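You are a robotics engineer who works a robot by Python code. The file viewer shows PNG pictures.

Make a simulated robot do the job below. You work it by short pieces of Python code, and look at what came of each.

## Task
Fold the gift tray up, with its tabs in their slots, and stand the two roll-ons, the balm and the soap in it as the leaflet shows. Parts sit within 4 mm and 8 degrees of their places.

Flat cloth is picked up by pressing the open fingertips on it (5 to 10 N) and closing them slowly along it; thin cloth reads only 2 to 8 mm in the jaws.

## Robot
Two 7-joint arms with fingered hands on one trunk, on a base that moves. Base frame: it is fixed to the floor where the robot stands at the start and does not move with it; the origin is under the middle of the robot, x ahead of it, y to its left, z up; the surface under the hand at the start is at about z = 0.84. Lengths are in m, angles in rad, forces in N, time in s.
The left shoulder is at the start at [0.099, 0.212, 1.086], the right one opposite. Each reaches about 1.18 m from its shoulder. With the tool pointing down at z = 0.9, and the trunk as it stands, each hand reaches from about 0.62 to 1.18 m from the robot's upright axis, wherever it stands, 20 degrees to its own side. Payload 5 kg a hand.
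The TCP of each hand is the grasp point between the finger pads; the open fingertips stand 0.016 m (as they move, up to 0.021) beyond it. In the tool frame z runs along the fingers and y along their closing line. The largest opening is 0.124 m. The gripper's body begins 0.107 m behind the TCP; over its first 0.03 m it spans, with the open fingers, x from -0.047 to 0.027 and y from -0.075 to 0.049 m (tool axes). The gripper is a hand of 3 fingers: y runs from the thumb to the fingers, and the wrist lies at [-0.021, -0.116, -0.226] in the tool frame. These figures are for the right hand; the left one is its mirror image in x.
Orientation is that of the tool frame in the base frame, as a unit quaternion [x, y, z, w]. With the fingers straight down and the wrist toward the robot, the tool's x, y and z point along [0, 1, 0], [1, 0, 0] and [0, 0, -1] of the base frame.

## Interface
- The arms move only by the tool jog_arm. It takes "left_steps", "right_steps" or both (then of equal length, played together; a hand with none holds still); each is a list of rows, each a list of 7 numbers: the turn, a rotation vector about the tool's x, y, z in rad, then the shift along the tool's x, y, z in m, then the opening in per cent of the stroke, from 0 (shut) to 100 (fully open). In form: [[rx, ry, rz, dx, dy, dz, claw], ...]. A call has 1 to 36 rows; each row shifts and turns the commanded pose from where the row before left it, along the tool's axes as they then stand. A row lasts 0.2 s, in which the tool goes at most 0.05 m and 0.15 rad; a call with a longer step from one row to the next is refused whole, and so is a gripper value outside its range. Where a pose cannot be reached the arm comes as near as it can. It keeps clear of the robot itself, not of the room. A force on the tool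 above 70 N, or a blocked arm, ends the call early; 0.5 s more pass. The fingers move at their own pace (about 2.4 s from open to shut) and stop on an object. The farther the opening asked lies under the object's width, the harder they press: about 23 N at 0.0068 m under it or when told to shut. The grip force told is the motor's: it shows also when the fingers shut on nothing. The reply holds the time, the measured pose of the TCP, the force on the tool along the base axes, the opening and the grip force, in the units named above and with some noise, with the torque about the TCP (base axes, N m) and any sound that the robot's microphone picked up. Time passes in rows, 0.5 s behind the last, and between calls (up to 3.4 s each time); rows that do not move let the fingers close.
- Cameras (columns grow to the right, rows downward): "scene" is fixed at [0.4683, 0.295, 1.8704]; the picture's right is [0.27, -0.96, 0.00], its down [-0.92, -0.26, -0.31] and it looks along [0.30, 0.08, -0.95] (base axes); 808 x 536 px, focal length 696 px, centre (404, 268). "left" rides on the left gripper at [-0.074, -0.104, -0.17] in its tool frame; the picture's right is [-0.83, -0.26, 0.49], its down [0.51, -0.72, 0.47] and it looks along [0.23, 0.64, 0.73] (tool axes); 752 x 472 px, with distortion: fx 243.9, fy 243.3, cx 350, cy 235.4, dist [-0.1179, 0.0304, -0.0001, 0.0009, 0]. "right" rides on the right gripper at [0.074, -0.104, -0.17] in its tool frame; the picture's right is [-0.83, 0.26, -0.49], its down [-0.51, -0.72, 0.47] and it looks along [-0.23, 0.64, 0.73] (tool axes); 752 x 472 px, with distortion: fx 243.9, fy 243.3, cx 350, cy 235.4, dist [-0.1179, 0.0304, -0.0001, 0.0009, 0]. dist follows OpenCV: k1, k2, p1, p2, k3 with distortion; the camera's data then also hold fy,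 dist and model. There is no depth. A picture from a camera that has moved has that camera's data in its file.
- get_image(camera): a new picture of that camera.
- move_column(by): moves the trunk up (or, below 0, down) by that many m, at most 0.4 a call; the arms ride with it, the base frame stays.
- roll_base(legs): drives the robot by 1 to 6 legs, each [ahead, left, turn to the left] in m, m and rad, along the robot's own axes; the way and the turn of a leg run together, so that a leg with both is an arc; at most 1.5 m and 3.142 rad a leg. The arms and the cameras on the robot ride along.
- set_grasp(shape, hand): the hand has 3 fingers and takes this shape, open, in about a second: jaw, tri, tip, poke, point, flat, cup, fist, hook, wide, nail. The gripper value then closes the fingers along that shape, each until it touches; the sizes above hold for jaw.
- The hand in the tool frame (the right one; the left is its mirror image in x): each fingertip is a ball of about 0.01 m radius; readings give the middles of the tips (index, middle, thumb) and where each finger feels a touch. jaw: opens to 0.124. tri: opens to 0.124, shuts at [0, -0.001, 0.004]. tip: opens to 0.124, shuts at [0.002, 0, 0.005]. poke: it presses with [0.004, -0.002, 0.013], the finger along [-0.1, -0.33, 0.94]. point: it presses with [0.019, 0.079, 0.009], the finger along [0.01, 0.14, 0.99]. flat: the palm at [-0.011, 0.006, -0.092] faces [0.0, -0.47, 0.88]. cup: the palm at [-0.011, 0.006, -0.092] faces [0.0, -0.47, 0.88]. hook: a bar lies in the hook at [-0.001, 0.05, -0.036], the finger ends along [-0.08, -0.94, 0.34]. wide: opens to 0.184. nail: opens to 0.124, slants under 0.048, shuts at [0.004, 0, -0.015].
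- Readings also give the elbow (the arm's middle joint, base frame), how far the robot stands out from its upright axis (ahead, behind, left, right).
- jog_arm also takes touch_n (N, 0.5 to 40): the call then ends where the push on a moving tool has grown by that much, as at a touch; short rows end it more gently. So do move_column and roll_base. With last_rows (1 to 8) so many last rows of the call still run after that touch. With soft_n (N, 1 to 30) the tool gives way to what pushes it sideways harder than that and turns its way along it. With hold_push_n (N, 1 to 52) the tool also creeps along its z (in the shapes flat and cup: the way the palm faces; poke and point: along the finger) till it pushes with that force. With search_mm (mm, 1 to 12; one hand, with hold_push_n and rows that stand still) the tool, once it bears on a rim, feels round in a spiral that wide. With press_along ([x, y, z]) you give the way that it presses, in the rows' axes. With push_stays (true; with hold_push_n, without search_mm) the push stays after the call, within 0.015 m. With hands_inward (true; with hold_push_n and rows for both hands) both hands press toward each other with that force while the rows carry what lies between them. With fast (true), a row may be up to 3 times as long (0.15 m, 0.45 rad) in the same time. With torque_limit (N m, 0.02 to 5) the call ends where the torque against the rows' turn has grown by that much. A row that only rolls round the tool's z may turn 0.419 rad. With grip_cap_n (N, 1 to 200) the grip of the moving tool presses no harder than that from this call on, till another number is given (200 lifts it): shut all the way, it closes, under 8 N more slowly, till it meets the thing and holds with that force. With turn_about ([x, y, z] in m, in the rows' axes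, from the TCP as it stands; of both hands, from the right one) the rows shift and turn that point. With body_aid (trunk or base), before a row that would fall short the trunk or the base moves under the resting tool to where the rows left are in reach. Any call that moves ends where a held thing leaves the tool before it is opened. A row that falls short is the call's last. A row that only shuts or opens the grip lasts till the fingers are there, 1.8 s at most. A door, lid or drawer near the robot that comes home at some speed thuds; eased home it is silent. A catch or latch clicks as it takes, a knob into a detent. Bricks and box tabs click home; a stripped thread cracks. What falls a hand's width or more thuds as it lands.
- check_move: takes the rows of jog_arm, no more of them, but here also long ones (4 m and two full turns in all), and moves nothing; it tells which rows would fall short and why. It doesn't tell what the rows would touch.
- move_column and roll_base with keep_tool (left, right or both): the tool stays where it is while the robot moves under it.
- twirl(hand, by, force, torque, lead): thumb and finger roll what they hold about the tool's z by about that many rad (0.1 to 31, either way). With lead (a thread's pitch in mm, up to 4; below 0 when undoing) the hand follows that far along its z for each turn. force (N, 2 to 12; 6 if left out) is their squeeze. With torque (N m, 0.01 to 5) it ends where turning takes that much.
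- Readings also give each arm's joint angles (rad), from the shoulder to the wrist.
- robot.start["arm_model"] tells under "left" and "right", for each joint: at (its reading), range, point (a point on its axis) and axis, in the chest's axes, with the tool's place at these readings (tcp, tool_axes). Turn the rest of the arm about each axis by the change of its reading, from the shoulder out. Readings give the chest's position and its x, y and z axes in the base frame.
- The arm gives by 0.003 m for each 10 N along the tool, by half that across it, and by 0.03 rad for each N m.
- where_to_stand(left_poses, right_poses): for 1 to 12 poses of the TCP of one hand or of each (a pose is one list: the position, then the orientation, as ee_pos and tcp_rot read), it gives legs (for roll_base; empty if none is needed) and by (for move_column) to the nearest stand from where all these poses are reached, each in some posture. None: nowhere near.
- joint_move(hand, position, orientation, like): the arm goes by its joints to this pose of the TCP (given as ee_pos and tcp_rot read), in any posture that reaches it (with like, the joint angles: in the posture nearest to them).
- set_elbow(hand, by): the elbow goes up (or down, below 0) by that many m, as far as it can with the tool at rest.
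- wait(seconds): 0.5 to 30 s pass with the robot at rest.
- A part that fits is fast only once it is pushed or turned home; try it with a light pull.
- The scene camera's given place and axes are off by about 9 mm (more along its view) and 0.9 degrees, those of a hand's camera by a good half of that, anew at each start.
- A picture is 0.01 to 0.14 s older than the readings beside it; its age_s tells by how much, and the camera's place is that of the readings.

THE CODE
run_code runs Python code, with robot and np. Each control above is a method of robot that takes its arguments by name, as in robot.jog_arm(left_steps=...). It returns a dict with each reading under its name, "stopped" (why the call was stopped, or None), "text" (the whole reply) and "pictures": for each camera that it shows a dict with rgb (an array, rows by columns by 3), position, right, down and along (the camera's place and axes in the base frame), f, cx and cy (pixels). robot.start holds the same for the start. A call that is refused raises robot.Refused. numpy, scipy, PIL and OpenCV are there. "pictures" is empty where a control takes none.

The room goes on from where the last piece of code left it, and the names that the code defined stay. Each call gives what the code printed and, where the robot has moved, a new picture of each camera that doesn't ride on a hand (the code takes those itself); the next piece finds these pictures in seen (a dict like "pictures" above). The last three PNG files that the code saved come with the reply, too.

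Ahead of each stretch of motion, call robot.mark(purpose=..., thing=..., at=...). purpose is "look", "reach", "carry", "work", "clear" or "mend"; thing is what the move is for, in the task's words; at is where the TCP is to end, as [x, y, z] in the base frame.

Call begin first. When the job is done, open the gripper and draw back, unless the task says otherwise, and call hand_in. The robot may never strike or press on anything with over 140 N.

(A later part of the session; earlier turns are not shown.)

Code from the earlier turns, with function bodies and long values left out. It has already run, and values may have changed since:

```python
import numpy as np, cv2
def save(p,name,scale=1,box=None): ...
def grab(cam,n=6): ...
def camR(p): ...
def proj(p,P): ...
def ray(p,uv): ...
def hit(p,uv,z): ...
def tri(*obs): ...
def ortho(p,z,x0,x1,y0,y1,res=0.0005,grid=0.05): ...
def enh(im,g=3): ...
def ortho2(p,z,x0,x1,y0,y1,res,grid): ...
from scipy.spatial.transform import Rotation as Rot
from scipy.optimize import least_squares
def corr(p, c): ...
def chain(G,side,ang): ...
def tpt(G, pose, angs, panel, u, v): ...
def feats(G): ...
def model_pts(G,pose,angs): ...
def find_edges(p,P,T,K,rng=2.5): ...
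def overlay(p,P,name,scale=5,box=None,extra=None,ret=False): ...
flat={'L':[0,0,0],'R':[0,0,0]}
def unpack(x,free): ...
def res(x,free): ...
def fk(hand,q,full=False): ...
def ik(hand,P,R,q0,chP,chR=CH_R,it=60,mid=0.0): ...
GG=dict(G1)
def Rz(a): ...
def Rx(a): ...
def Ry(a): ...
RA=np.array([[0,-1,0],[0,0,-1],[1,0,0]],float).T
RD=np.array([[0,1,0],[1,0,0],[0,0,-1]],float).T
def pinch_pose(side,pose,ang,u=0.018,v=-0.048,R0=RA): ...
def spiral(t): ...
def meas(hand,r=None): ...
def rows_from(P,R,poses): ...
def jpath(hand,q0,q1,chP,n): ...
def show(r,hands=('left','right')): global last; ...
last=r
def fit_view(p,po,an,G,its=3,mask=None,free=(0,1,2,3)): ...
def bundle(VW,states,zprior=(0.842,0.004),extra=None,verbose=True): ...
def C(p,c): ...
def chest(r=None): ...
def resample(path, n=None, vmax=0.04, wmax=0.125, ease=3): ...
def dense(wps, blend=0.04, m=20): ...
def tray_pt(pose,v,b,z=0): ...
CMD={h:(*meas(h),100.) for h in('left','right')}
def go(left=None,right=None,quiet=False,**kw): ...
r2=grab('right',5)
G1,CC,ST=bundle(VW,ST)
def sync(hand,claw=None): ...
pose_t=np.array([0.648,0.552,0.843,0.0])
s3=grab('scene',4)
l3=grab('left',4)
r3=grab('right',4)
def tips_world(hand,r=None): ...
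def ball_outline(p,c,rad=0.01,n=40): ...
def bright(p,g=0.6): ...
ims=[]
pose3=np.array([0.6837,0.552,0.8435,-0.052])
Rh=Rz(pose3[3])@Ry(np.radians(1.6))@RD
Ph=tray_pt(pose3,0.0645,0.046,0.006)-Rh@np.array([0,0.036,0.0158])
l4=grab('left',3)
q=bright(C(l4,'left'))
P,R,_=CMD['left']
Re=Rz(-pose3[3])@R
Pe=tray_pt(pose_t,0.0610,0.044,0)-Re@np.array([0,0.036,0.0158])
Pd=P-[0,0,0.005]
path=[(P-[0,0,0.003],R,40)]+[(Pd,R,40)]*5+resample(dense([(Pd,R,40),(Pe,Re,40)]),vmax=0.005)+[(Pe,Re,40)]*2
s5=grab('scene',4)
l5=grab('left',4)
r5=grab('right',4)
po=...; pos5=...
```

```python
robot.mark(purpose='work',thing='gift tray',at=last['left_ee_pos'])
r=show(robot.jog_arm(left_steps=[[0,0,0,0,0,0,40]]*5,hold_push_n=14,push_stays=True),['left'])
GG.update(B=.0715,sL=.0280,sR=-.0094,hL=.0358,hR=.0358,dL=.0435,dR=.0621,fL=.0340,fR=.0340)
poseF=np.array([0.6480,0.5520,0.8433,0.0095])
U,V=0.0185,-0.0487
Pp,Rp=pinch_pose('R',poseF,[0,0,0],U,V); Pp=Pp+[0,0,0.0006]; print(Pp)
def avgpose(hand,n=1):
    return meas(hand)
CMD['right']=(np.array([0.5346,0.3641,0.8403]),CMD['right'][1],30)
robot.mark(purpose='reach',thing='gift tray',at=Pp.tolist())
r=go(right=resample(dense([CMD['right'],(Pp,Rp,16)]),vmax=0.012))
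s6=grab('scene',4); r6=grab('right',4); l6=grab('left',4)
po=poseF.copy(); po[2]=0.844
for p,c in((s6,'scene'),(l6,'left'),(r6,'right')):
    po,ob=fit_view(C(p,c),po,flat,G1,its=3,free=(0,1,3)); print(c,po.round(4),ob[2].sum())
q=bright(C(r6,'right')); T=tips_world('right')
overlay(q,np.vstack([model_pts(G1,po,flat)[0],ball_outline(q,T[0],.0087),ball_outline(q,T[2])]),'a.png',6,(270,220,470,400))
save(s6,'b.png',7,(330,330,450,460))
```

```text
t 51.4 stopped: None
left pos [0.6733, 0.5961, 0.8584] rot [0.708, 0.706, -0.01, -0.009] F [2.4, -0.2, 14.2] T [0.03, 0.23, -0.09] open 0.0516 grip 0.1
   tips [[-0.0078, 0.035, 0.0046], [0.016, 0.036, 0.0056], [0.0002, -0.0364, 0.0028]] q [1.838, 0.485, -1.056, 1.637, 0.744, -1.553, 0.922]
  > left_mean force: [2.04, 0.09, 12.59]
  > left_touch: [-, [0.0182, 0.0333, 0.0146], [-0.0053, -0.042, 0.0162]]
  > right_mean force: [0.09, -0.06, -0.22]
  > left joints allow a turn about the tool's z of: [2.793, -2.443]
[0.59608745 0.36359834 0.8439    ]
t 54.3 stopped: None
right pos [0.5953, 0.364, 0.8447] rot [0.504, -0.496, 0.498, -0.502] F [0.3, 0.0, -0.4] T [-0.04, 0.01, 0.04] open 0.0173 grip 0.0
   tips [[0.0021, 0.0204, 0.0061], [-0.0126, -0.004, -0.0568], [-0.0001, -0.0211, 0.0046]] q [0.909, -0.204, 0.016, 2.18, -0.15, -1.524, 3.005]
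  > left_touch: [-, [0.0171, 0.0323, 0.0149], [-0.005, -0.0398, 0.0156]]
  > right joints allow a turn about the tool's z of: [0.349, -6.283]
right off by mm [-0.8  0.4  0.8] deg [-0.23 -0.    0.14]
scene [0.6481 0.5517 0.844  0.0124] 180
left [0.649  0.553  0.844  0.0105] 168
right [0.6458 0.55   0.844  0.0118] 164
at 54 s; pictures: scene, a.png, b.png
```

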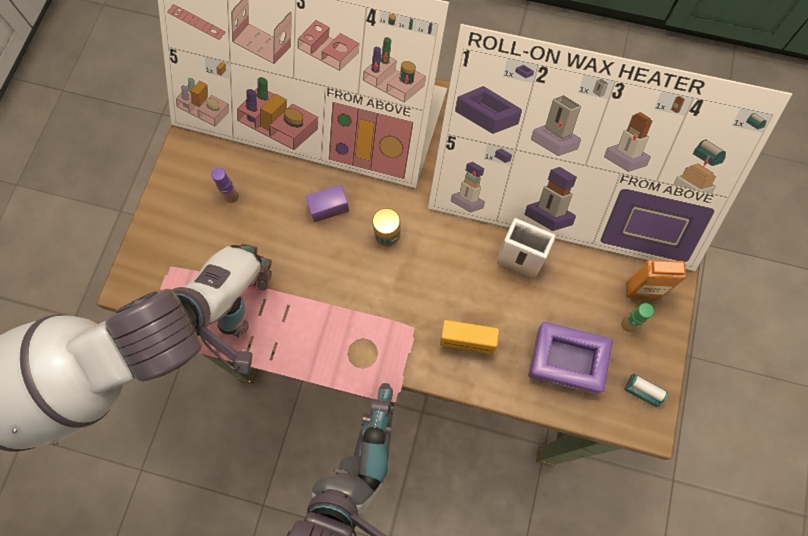

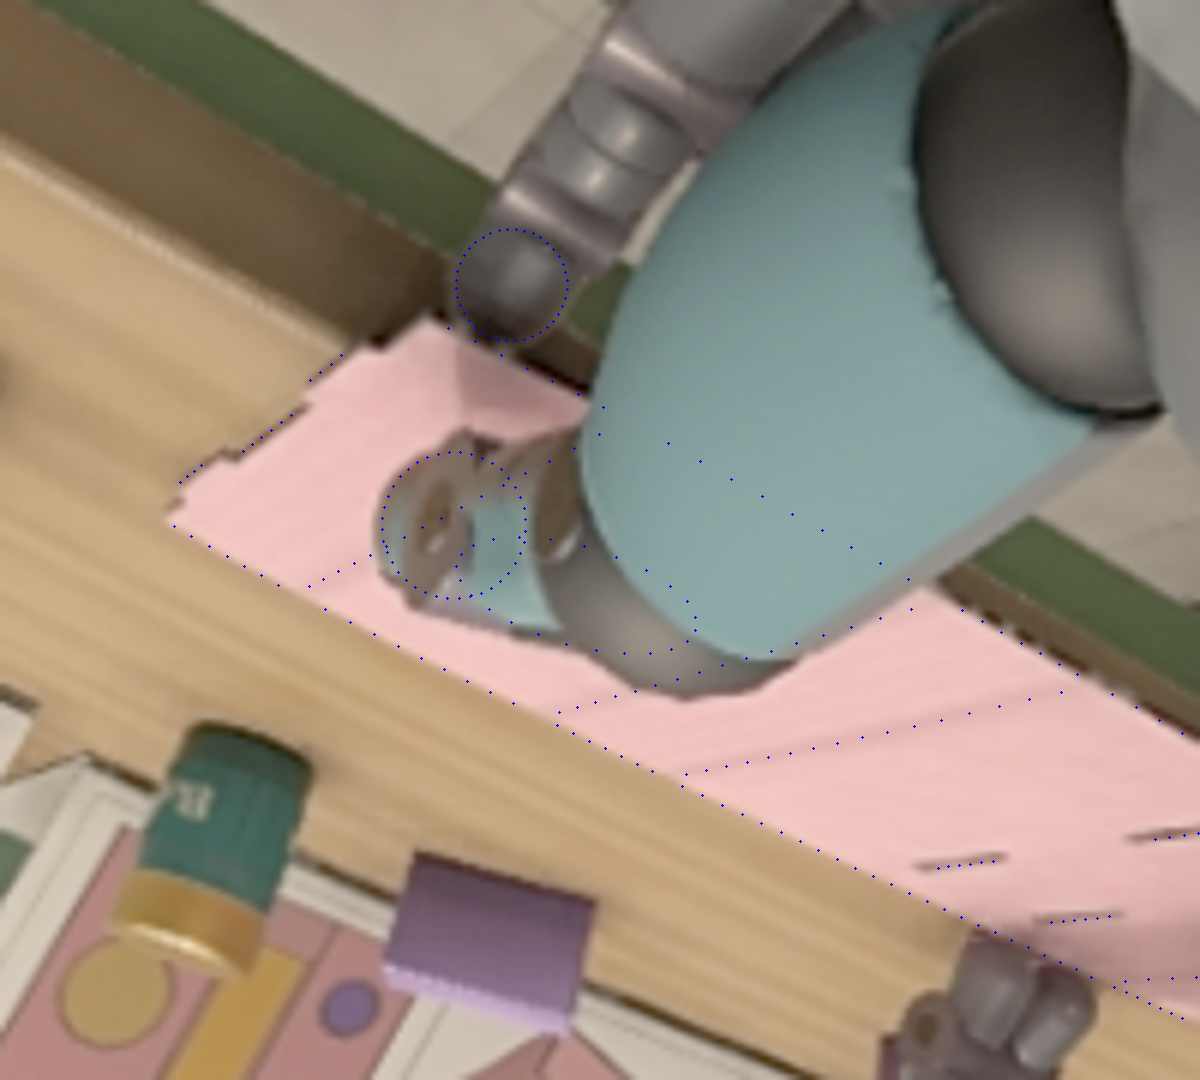

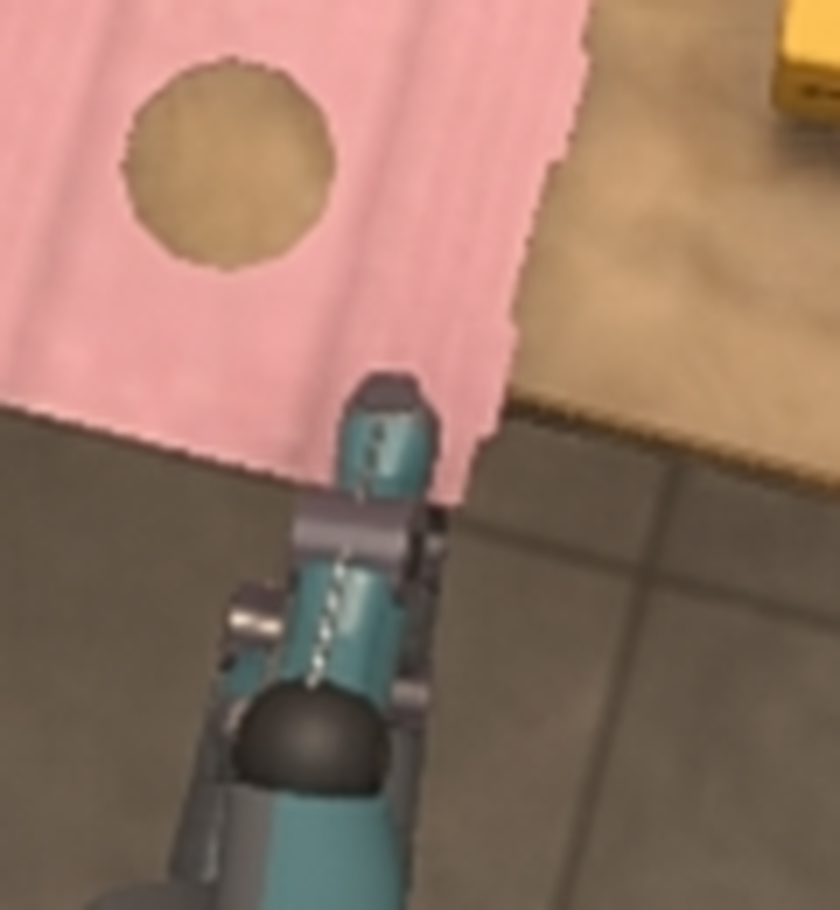

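```python
robot.mark(purpose='work',thing='gift tray',at=Pp.tolist())
r=go(right=[(Pp,Rp,0)]*4)
print(r['text'])
s7=grab('scene',3); r7=grab('right',3); l7=grab('left',3)
q=bright(C(r7,'right')); T=tips_world('right')
overlay(q,np.vstack([model_pts(G1,po,flat)[0],ball_outline(q,T[0],.0087),ball_outline(q,T[2])]),'a.png',6,(270,220,470,400))
```

```text
t 56.1 stopped: None
right pos [0.5956, 0.3643, 0.8447] rot [0.504, -0.496, 0.497, -0.502] F [0.8, -1.2, -0.5] T [0.05, 0.05, 0.02] open 0.0 grip 22.4
   tips [[0.0048, 0.0074, 0.0047], [-0.013, -0.0049, -0.0671], [-0.0007, -0.0094, 0.0028]] q [0.909, -0.206, 0.016, 2.178, -0.15, -1.524, 3.005]
  > left_mean force: [4.89, 0.31, 13.52]
  > left_touch: [[-0.0131, 0.0357, 0.0158], [0.0193, 0.0309, 0.014], [-0.0055, -0.041, 0.0156]]
  > right_mean force: [0.24, -0.15, 0.13]
  > right_touch: [[0.0027, 0.0017, 0.005], -, [0.0011, -0.0022, 0.0028]]
  > right joints allow a turn about the tool's z of: [0.349, -6.283]
right off by mm [-0.5  0.7  0.8] deg [-0.17  0.06  0.2 ]
t: 56.1
left_ee_pos: [0.6736, 0.5963, 0.8584]
left_tcp_rot: [0.708, 0.706, -0.013, -0.009]
left_force: [4.5, -0.2, 15.2]
left_mean force: [4.89, 0.31, 13.52]
left_still pressing with: 14
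left_wrist_torque: [-0.15, 0.37, -0.06]
left_opening: 0.0488
left_grasp_force: 0.1
left_shape: jaw
left_fingertips: [[-0.0078, 0.035, 0.0046], [0.0158, 0.0338, 0.0041], [0.0001, -0.0359, 0.0041]]
left_touch: [[-0.0131, 0.0357, 0.0158], [0.0193, 0.0309, 0.014], [-0.0055, -0.041, 0.0156]]
left_joint angles: [1.838, 0.485, -1.054, 1.635, 0.749, -1.552, 0.92]
left_elbow: [0.3155, 0.9584, 0.9456]
right_ee_pos: [0.5956, 0.3643, 0.8447]
right_tcp_rot: [0.504, -0.496, 0.497, -0.502]
right_force: [0.8, -1.2, -0.5]
right_mean force: [0.24, -0.15, 0.13]
right_wrist_torque: [0.05, 0.05, 0.02]
right_opening: 0.0
right_grasp_force: 22.4
right_shape: tip
right_fingertips: [[0.0048, 0.0074, 0.0047], [-0.013, -0.0049, -0.0671], [-0.0007, -0.0094, 0.0028]]
right_touch: [[0.0027, 0.0017, 0.005], -, [0.0011, -0.0022, 0.0028]]
right_joint angles: [0.909, -0.206, 0.016, 2.178, -0.15, -1.524, 3.005]
right_elbow: [0.0635, 0.4315, 0.6475]
right joints allow a turn about the tool's z of: [0.349, -6.283]
trunk travel left (down, up): [-0.275, 0.288]
robot x, y, heading: [-0.1982, 0.547, 0.004]
stands out: [0.955, 0.298, 0.501, 0.29]
chest position: [-0.1186, 0.5476, 1.0965]
chest axes: [[0.8081, 0.0033, -0.589], [-0.004, 1.0, 0.0001], [0.589, 0.0023, 0.8081]]
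at 56 s; pictures: scene, a.png
```

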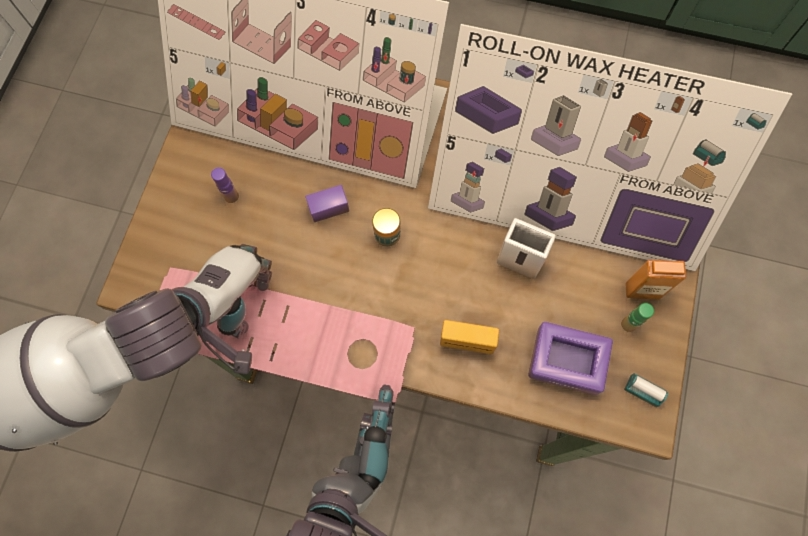

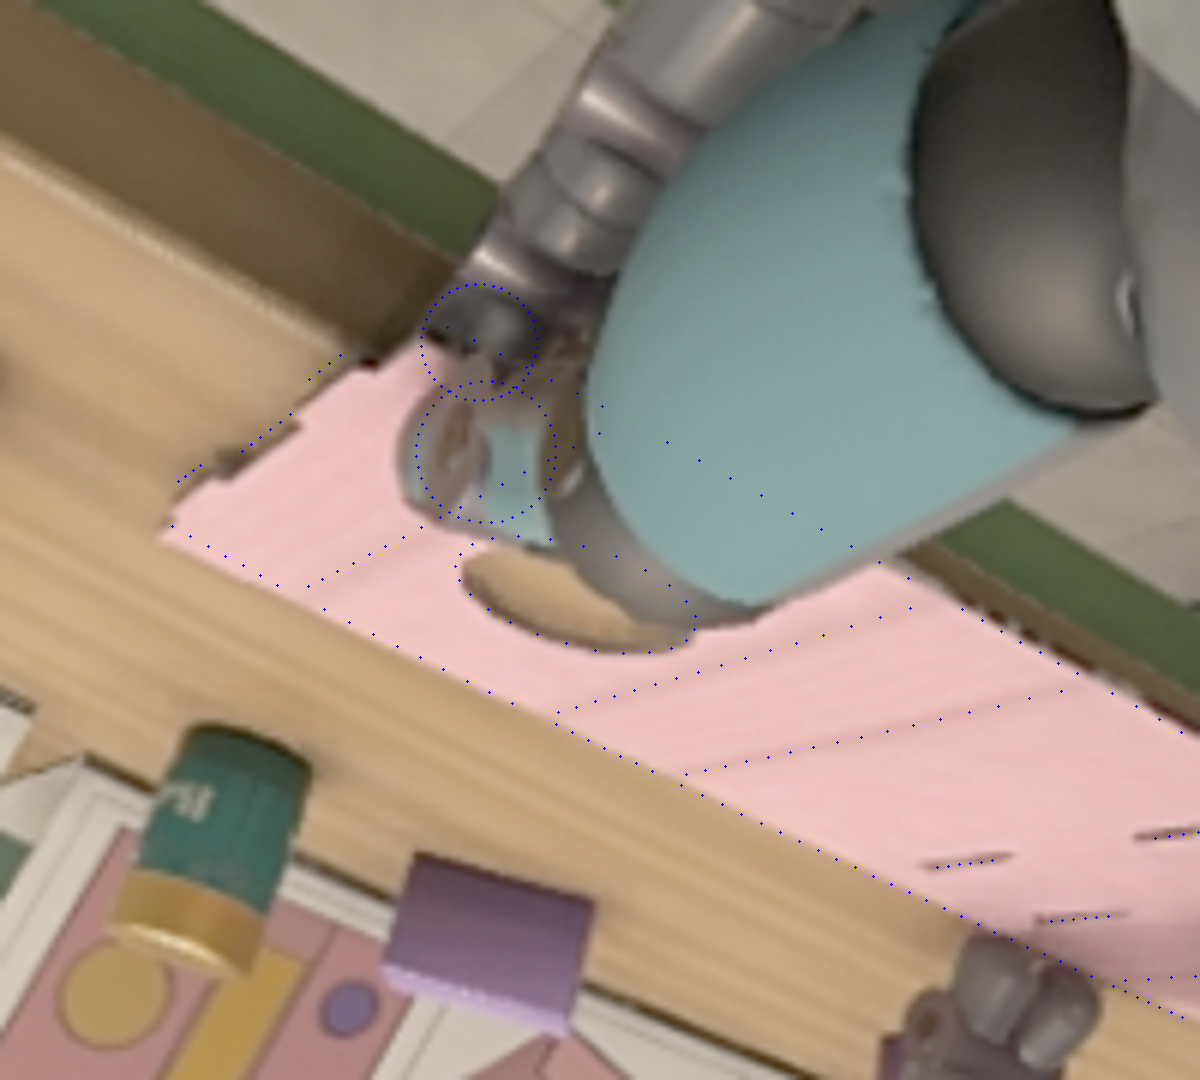

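```python
from scipy.interpolate import PchipInterpolator
def fold_pose(side,pose,ang,grip):
    # grip: u, v of the pinch on the flap, its place in the tool frame, and the flap's lead over the tool
    s=1 if side=='L' else -1
    P=tpt(GG,pose,{side:ang},(side,2),grip['u'],grip['v'])[0]
    R=Rz(pose[3])@Rx(s*(sum(ang)-grip['a']))@RA
    return P-R@grip['c'],R
def fold_path(hand,side,pose,keysdeg,grip,claw=0,m=80,**kw):
    K=np.radians(np.array(keysdeg,float)); t=np.r_[0,np.cumsum(np.abs(np.diff(K,axis=0)).sum(1))]; f=PchipInterpolator(t,K)
    ps=[fold_pose(side,pose,f(x),grip) for x in np.linspace(0,t[-1],m)]
    dP=CMD[hand][0]-ps[0][0]; dR=Rot.from_matrix(CMD[hand][1]@ps[0][1].T).as_rotvec()
    print('start mismatch mm',(dP*1000).round(1),'deg',np.degrees(dR).round(1))
    out=[]
    for i,(P,R) in enumerate(ps):
        w=max(0,1-i/(0.5*m)); out.append((P+w*dP,Rot.from_rotvec(w*dR).as_matrix()@R,claw))
    return resample(out,**kw)
CMD['right']=(np.array([0.5955,0.3642,0.8447]),CMD['right'][1],0)
poseF=np.array([0.6482,0.5517,0.8433,0.0115])
gR=dict(u=0.0197,v=-0.0505,c=np.array([0.002,-0.001,0.004]),a=np.radians(7))
path=fold_path('right','R',poseF,[(0,0,7),(5,14,26),(14,34,58)],gR,vmax=0.012,wmax=0.11)
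print(len(path),robot.check_move(right_steps=rows_from(*CMD['right'][:2],path))['text'][:60])
robot.mark(purpose='work',thing='gift tray',at=path[-1][0].tolist())
r=go(right=path+[path[-1]]*2)
s8=grab('scene',3); r8=grab('right',3); l8=grab('left',3)
an={'L':[0,0,0],'R':np.radians([14,34,58])}
P=model_pts(GG,poseF,an)[0]
overlay(C(s8,'scene'),P,'a.png',5,(220,260,450,450)); overlay(C(l8,'left'),P,'b.png',3,(300,20,752,400)); overlay(C(r8,'right'),P,'c.png',4,(150,100,500,400))
```

```text
start mismatch mm [-0.4  0.1 -0. ] deg [ 0.   0.  -0.1]
18 every row is in reach
right fingertips at the last pose, as 
t 60.4 stopped: None
right pos [0.5946, 0.4069, 0.9152] rot [0.706, 0.062, 0.704, 0.054] F [1.0, -0.7, 0.7] T [0.14, -0.01, -0.03] open 0.0 grip 23.3
   tips [[0.0027, 0.0083, 0.0052], [-0.0127, -0.0039, -0.0705], [0.0018, -0.0098, 0.0023]] q [1.075, 0.335, -0.728, 2.035, -1.037, -1.536, 2.494]
  > left_mean force: [0.3, 0.8, 13.5]
  > left_touch: [-, [0.016, 0.0305, 0.0141], [-0.0046, -0.04, 0.0156]]
  > right_mean force: [0.22, -0.24, 0.74]
  > right_touch: [[0.0046, 0.0027, 0.0055], -, [-0.0001, -0.0022, 0.0035]]
  > right joints allow a turn about the tool's z of: [1.92, -6.109]
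right off by mm [-0.8 -0.5 -0. ] deg [-0.41  0.21 -0.03]
at 60 s; pictures: scene, a.png, b.png, c.png
```

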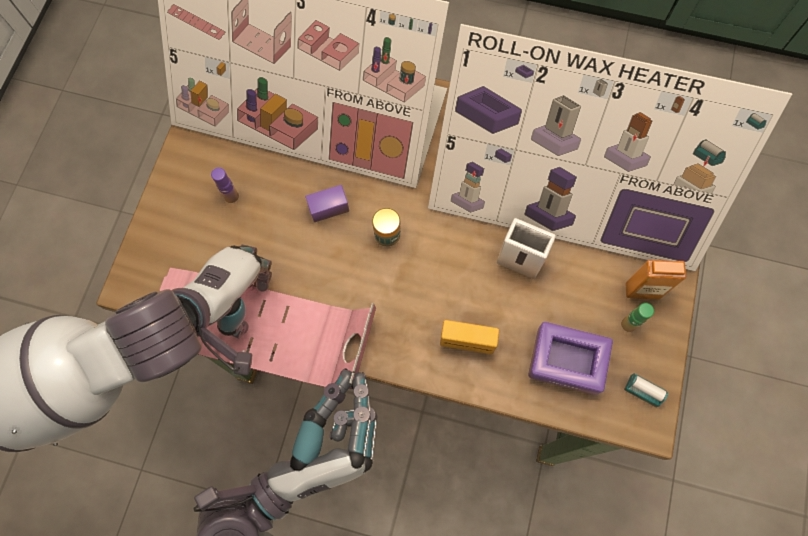

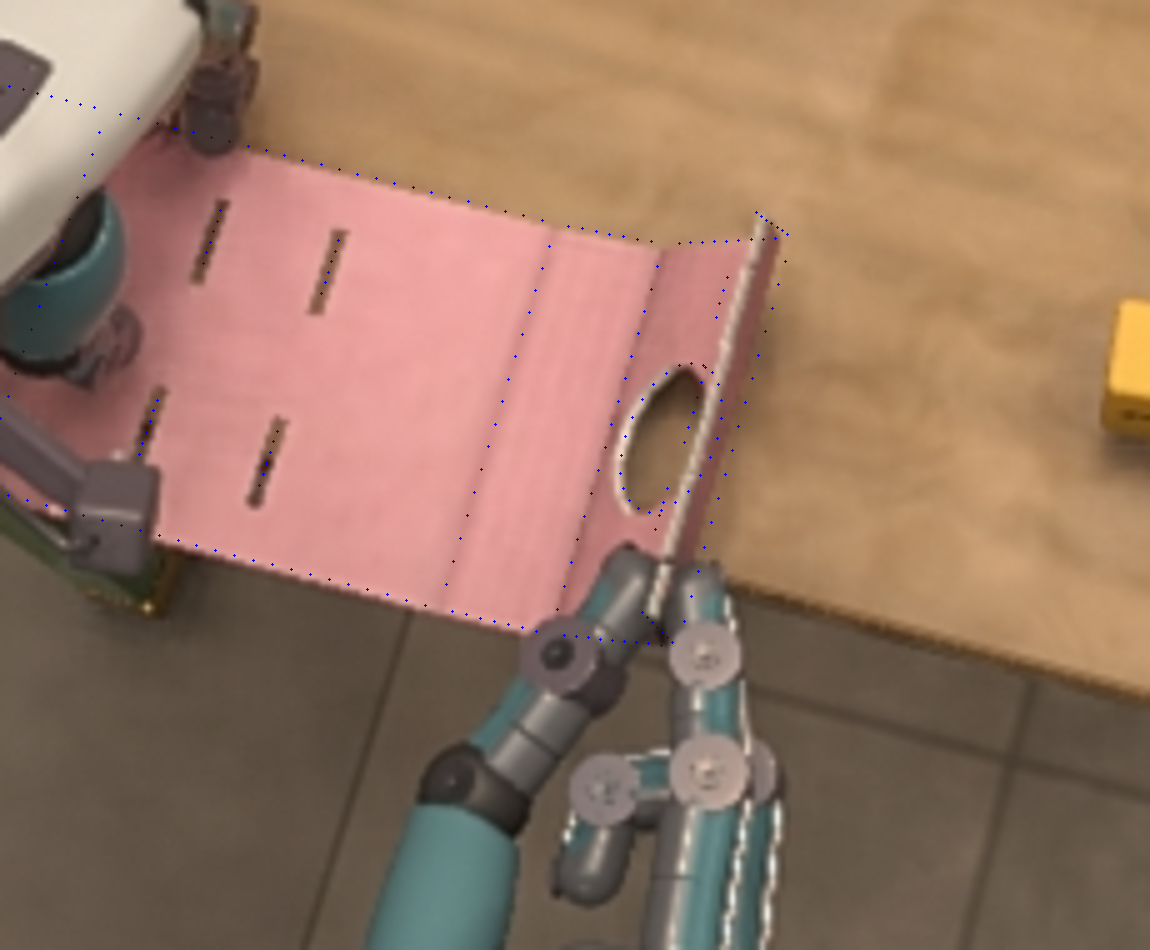

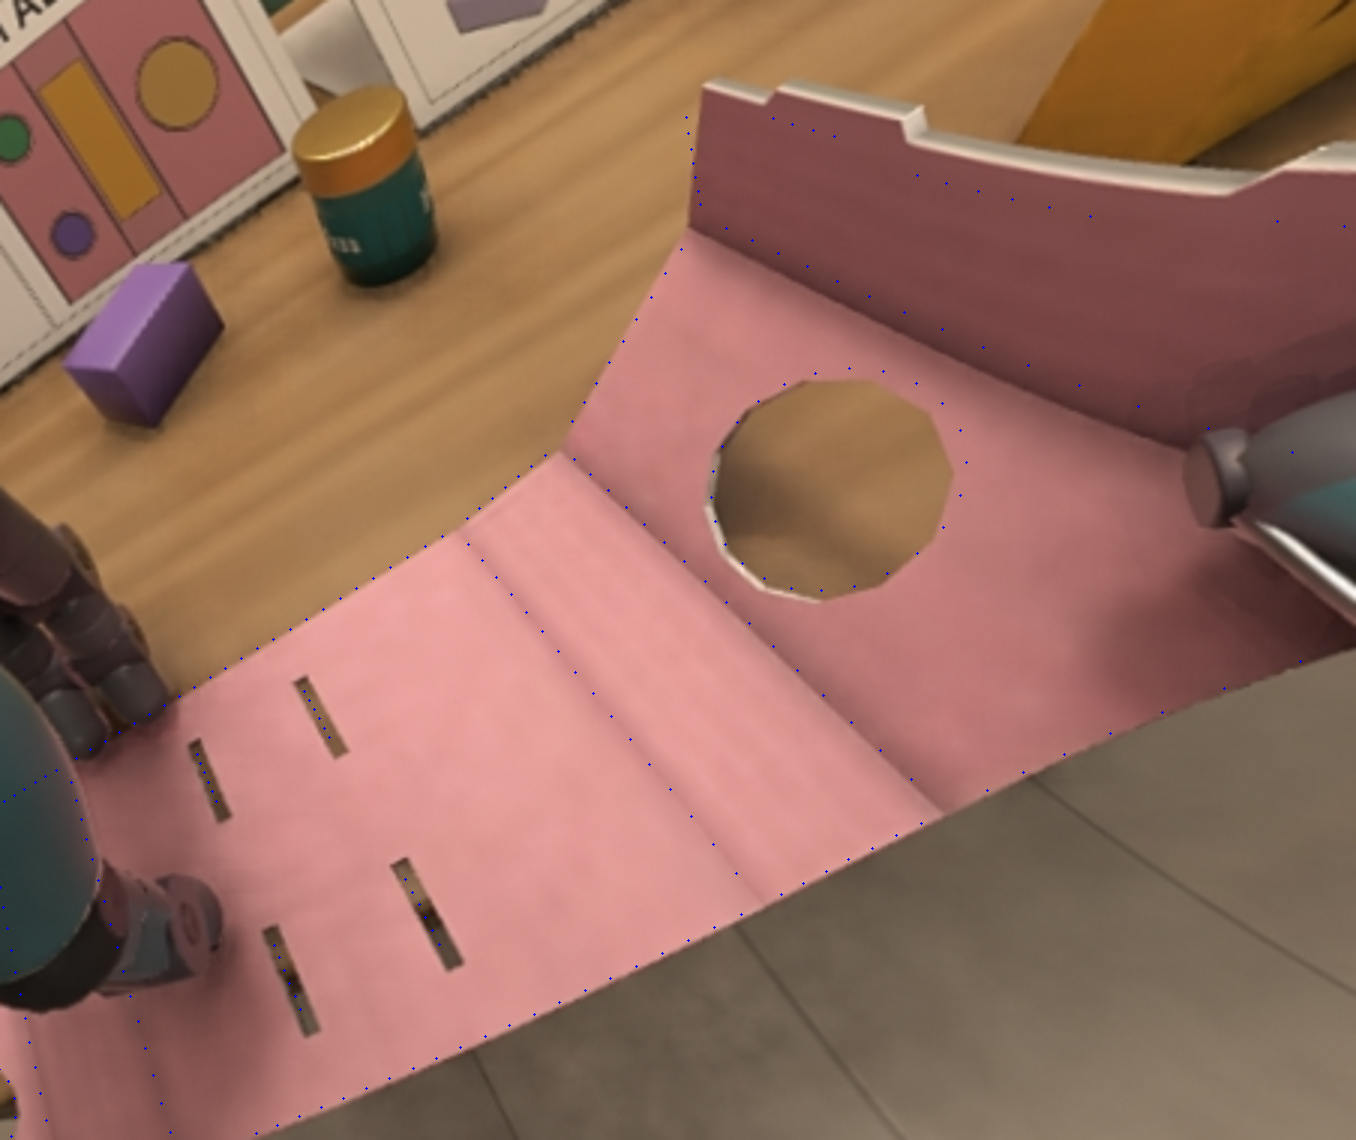

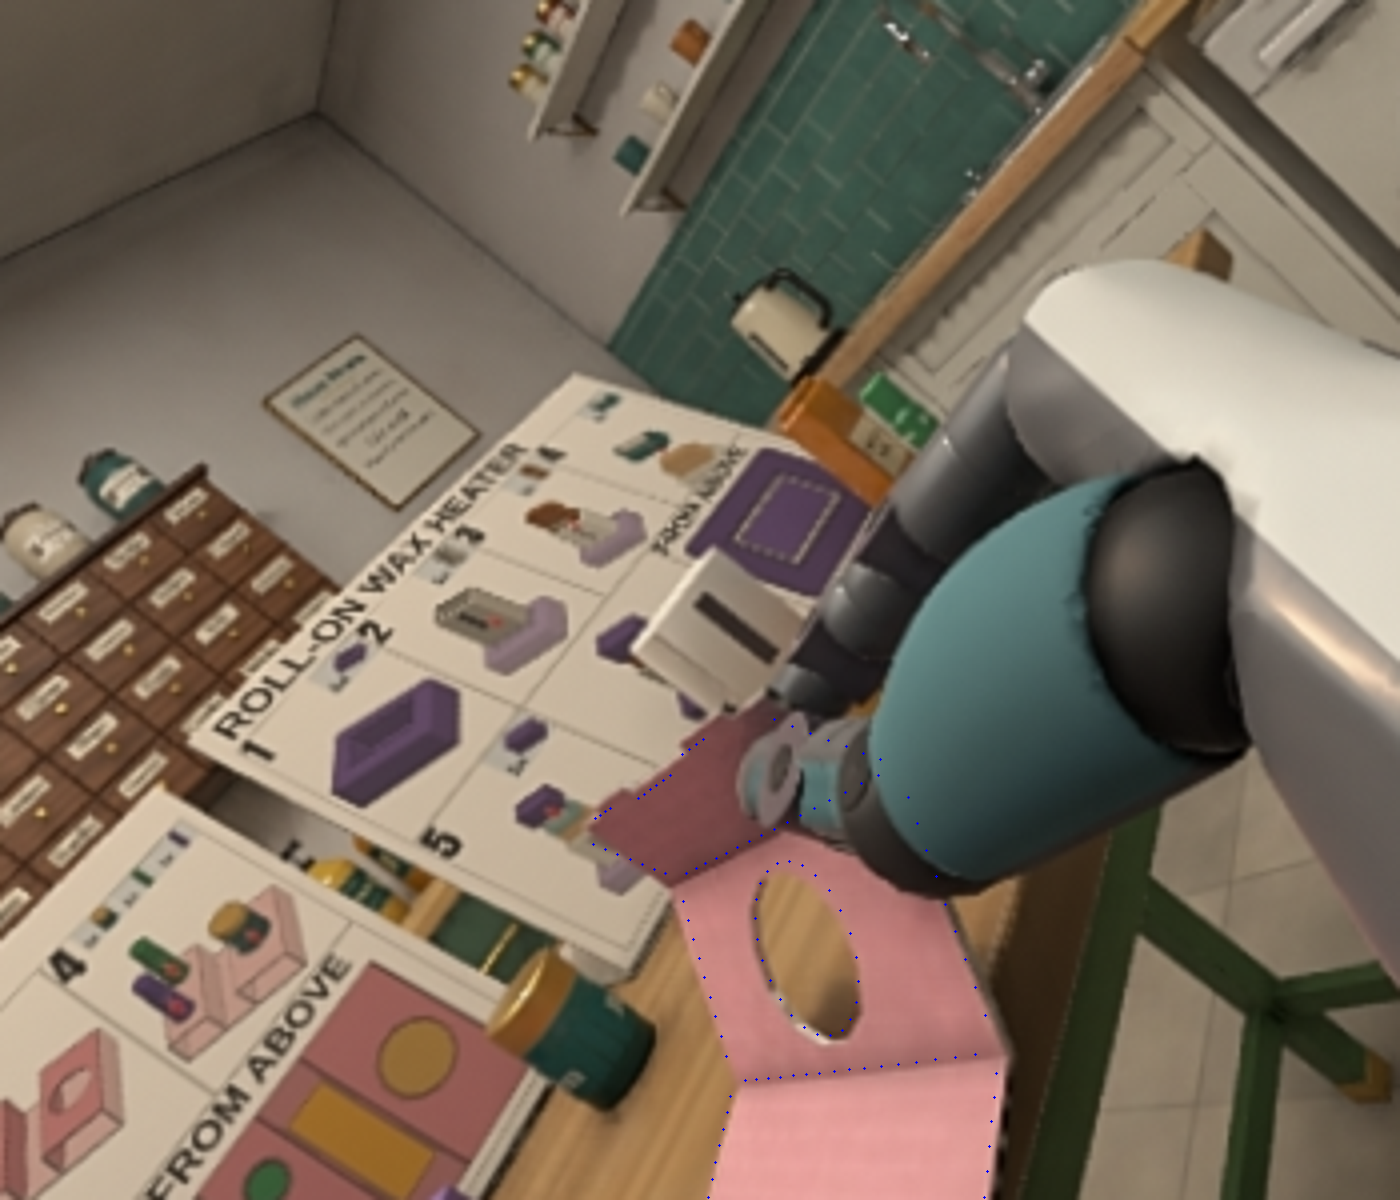

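```python
TH=0.002
def tp3(pose,side,ang,i,u,v,w=0.,G=None):
    G=G or GG; s=1 if side=='L' else -1
    if i<0: return tray_pt(pose,v,u,w)
    p,d=chain(G,side,ang)[i]; n=np.array([-s*d[1],s*d[0]])
    q=p+d*u+n*w; return tray_pt(pose,v,q[0],q[1])
def crease(pose,side,ang,i,v,sg=1,G=None):
    # inner (sg=1) corner line of crease i
    return tp3(pose,side,ang,i,sg*TH/2*np.tan(ang[i]/2),v,sg*TH/2,G)
def px(org,sc,pt): return np.array([org[0]+pt[0]/sc-.5,org[1]+pt[1]/sc-.5])
W=.060;F=GG['fR']
Lc=C(l8,'left');Rc=C(r8,'right');Sc=C(s8,'scene')
o=((300,20),3); o2=((150,100),4); o3=((220,260),5)
obs8=[(Lc,px(*o,(704,90)),lambda p,a,G:tp3(p,'R',a,2,G['fR'],W-.003,TH/2,G)),
(Lc,px(*o,(688,229)),lambda p,a,G:crease(p,'R',a,2,W,1,G)),
(Lc,px(*o,(562,451)),lambda p,a,G:crease(p,'R',a,1,W,1,G)),
(Lc,px(*o,(945,816)),lambda p,a,G:crease(p,'R',a,1,-W,1,G)),
(Lc,px(*o,(778,90)),lambda p,a,G:tp3(p,'R',a,2,G['fR']+.003,.030+.0105,TH/2,G)),
(Lc,px(*o,(902,121)),lambda p,a,G:tp3(p,'R',a,2,G['fR']+.003,.030-.0105,TH/2,G)),
(Lc,px(*o,(301,680)),lambda p,a,G:tp3(p,'R',a,-1,G['sR'],.044,TH/2,G)),
(Lc,px(*o,(455,966)),lambda p,a,G:tp3(p,'R',a,-1,G['sR'],-.044,TH/2,G)),
(Lc,px(*o,(312,1033)),lambda p,a,G:tp3(p,'R',a,-1,G['sL'],-.044,TH/2,G)),
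(Lc,px(*o,(834,490)),lambda p,a,G:tp3(p,'R',a,1,G['cR'],0,TH/2,G)),
(Rc,px(*o2,(672,887)),lambda p,a,G:crease(p,'R',a,2,W,1,G)),
(Rc,px(*o2,(735,1081)),lambda p,a,G:crease(p,'R',a,1,W,1,G)),
(Rc,px(*o2,(1004,1056)),lambda p,a,G:crease(p,'R',a,1,-W,1,G)),
(Rc,px(*o2,(588,829)),lambda p,a,G:tp3(p,'R',a,2,G['fR'],W-.003,TH/2,G)),
(Sc,px(*o3,(764,217)),lambda p,a,G:tp3(p,'R',a,2,G['fR'],W-.003,0,G)),
(Sc,px(*o3,(655,614)),lambda p,a,G:tp3(p,'R',a,2,G['fR'],-W+.003,0,G)),
(Sc,px(*o3,(661,247)),lambda p,a,G:crease(p,'R',a,1,W,1,G)),
(Sc,px(*o3,(340,231)),lambda p,a,G:tp3(p,'R',a,-1,G['sR'],.044,TH/2,G)),
(Sc,px(*o3,(253,505)),lambda p,a,G:tp3(p,'R',a,-1,G['sR'],-.044,TH/2,G)),
]
def fit_pts(obs,pose,ang,G=None,gfree=(),pw=1.,camfree=True):
    G=dict(G or GG); cams=[]
    for p,_,_ in obs:
        if not any(p is c for c in cams): cams.append(p)
    def un(x):
        g=dict(G); g.update({k:G[k]+v for k,v in zip(gfree,x[7:])}); return np.array(pose)+x[:4],np.array(ang)+x[4:7],g,x[7+len(gfree):].reshape(-1,6)
    def f(x):
        po,a,g,d=un(x); cc=[corr(c,e) for c,e in zip(cams,d)]
        r=[(proj(cc[[c is p for c in cams].index(True)],fn(po,a,g))-uv)/0.5 for p,uv,fn in obs]
        return np.concatenate(r+[x[:4]/np.array([.002,.002,.0005,.02])*pw,x[4:7]/0.5,x[7:7+len(gfree)]/0.001,(d/np.array([.002]*3+[.0007]*3)).ravel()])
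    sol=least_squares(f,np.zeros(7+len(gfree)+6*len(cams)),x_scale=1e-3,loss='soft_l1',f_scale=2)
    po,a,g,d=un(sol.x); print('pose',po.round(4),'ang',np.degrees(a).round(1),'sum',np.degrees(a.sum()).round(1),{k:round(g[k]*1000,1) for k in gfree}); print((sol.fun[:2*len(obs)]*.5).reshape(-1,2).round(1).tolist())
    return po,a,g
poseF[2]=0.843
po8,a8,g8=fit_pts(obs8,poseF,np.radians([14,34,50]),gfree=('hR','dR','fR','cR'))
def grip_from(hand,side,pose,ang,c,r=None,G=None):
    P,R=meas(hand,r); s=1 if side=='L' else -1; X=P+R@c
    o=tp3(pose,side,ang,2,0,0,0,G); eu=tp3(pose,side,ang,2,1,0,0,G)-o; ev=tp3(pose,side,ang,2,0,1,0,G)-o; ew=tp3(pose,side,ang,2,0,0,1,G)-o
    D=Rot.from_matrix((Rz(pose[3])@Rx(s*sum(ang))@RA).T@R).as_rotvec()
    print('u,v,w',np.round([(X-o)@eu,(X-o)@ev,(X-o)@ew],4),'tool vs flap deg',np.degrees(D).round(1))
    return dict(u=(X-o)@eu,v=(X-o)@ev,c=c-R.T@ew*((X-o)@ew),a=-s*D[2])
g=grip_from('right','R',po8,a8,gR['c'],G=g8); print(g)
```

```text
pose [0.648  0.5513 0.8427 0.012 ] ang [10.8 40.8 41.2] sum 92.7 {'hR': np.float64(35.6), 'dR': np.float64(61.4), 'fR': np.float64(34.1), 'cR': np.float64(32.3)}
[[0.4, -0.7], [0.5, 0.1], [-0.5, -0.2], [0.4, 0.2], [1.0, 0.7], [-0.8, 0.1], [-0.4, -0.7], [0.1, 0.6], [0.2, 0.2], [-5.3, -1.0], [-0.0, 0.3], [0.8, 0.7], [-0.1, -0.3], [-0.6, -0.6], [0.3, -0.4], [-0.5, 0.3], [0.2, 0.3], [0.4, -0.8], [-0.2, 0.3]]
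u,v,w [ 0.0196 -0.0511  0.0013] tool vs flap deg [-0.  -0.2 -6.7]
{'u': np.float64(0.019579369238013414), 'v': np.float64(-0.05112489365638484), 'c': array([0.00185134, 0.00027331, 0.00400101]), 'a': np.float64(-0.11622774504246951)}
at 60 s; pictures: none, as the robot has not moved
```

```python
poseF=np.array([0.6480,0.5514,0.8429,0.012]); GG['dR']=0.0618
gR=dict(u=0.0196,v=-0.0511,c=np.array([0.002,0.0002,0.004]),a=np.radians(-7))
CMD['right']=(meas('right')[0]*0.7+CMD['right'][0]*0.3,CMD['right'][1],0)
path=fold_path('right','R',poseF,[tuple(np.degrees(a8)),(28,56,70),(62,68,84)],gR,vmax=0.012,wmax=0.11)
print(len(path),robot.check_move(right_steps=rows_from(*CMD['right'][:2],path))['text'][:60])
robot.mark(purpose='work',thing='gift tray',at=path[-1][0].tolist())
r=go(right=path+[path[-1]]*2)
s9=grab('scene',3); r9=grab('right',3); l9=grab('left',3)
an={'L':[0,0,0],'R':np.radians([62,68,84])}
P=model_pts(GG,poseF,an)[0]
overlay(C(s9,'scene'),P,'a.png',6,(220,260,400,430)); overlay(C(l9,'left'),P,'b.png',4,(330,100,680,420)); overlay(C(r9,'right'),P,'c.png',4,(150,100,500,400))
```

```text
start mismatch mm [ 0.2  0.6 -0.4] deg [ 0.7  0.  -0. ]
22 every row is in reach
right fingertips at the last pose, as 
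t 65.7 stopped: None
right pos [0.593, 0.5181, 0.9124] rot [0.286, 0.647, 0.298, 0.641] F [-0.2, -0.2, 0.2] T [0.09, -0.07, 0.01] open 0.0 grip 23.0
   tips [[0.0027, 0.0083, 0.0052], [-0.0126, -0.003, -0.0708], [0.0018, -0.0098, 0.0023]] q [1.459, 0.785, -1.262, 2.051, -1.213, -0.813, 1.213]
  > left_mean force: [0.0, 1.32, 13.77]
  > left_touch: [-, [0.0147, 0.0318, 0.0136], [-0.0054, -0.0401, 0.0166]]
  > right_mean force: [-0.45, -0.38, -0.33]
  > right_touch: [[0.0039, 0.0021, 0.0049], -, [-0.0002, -0.0023, 0.002]]
  > right joints allow a turn about the tool's z of: [3.665, -4.189]
right off by mm [-0.3  1.3  0.3] deg [-0.22  0.04  0.4 ]
at 66 s; pictures: scene, a.png, b.png, c.png
```

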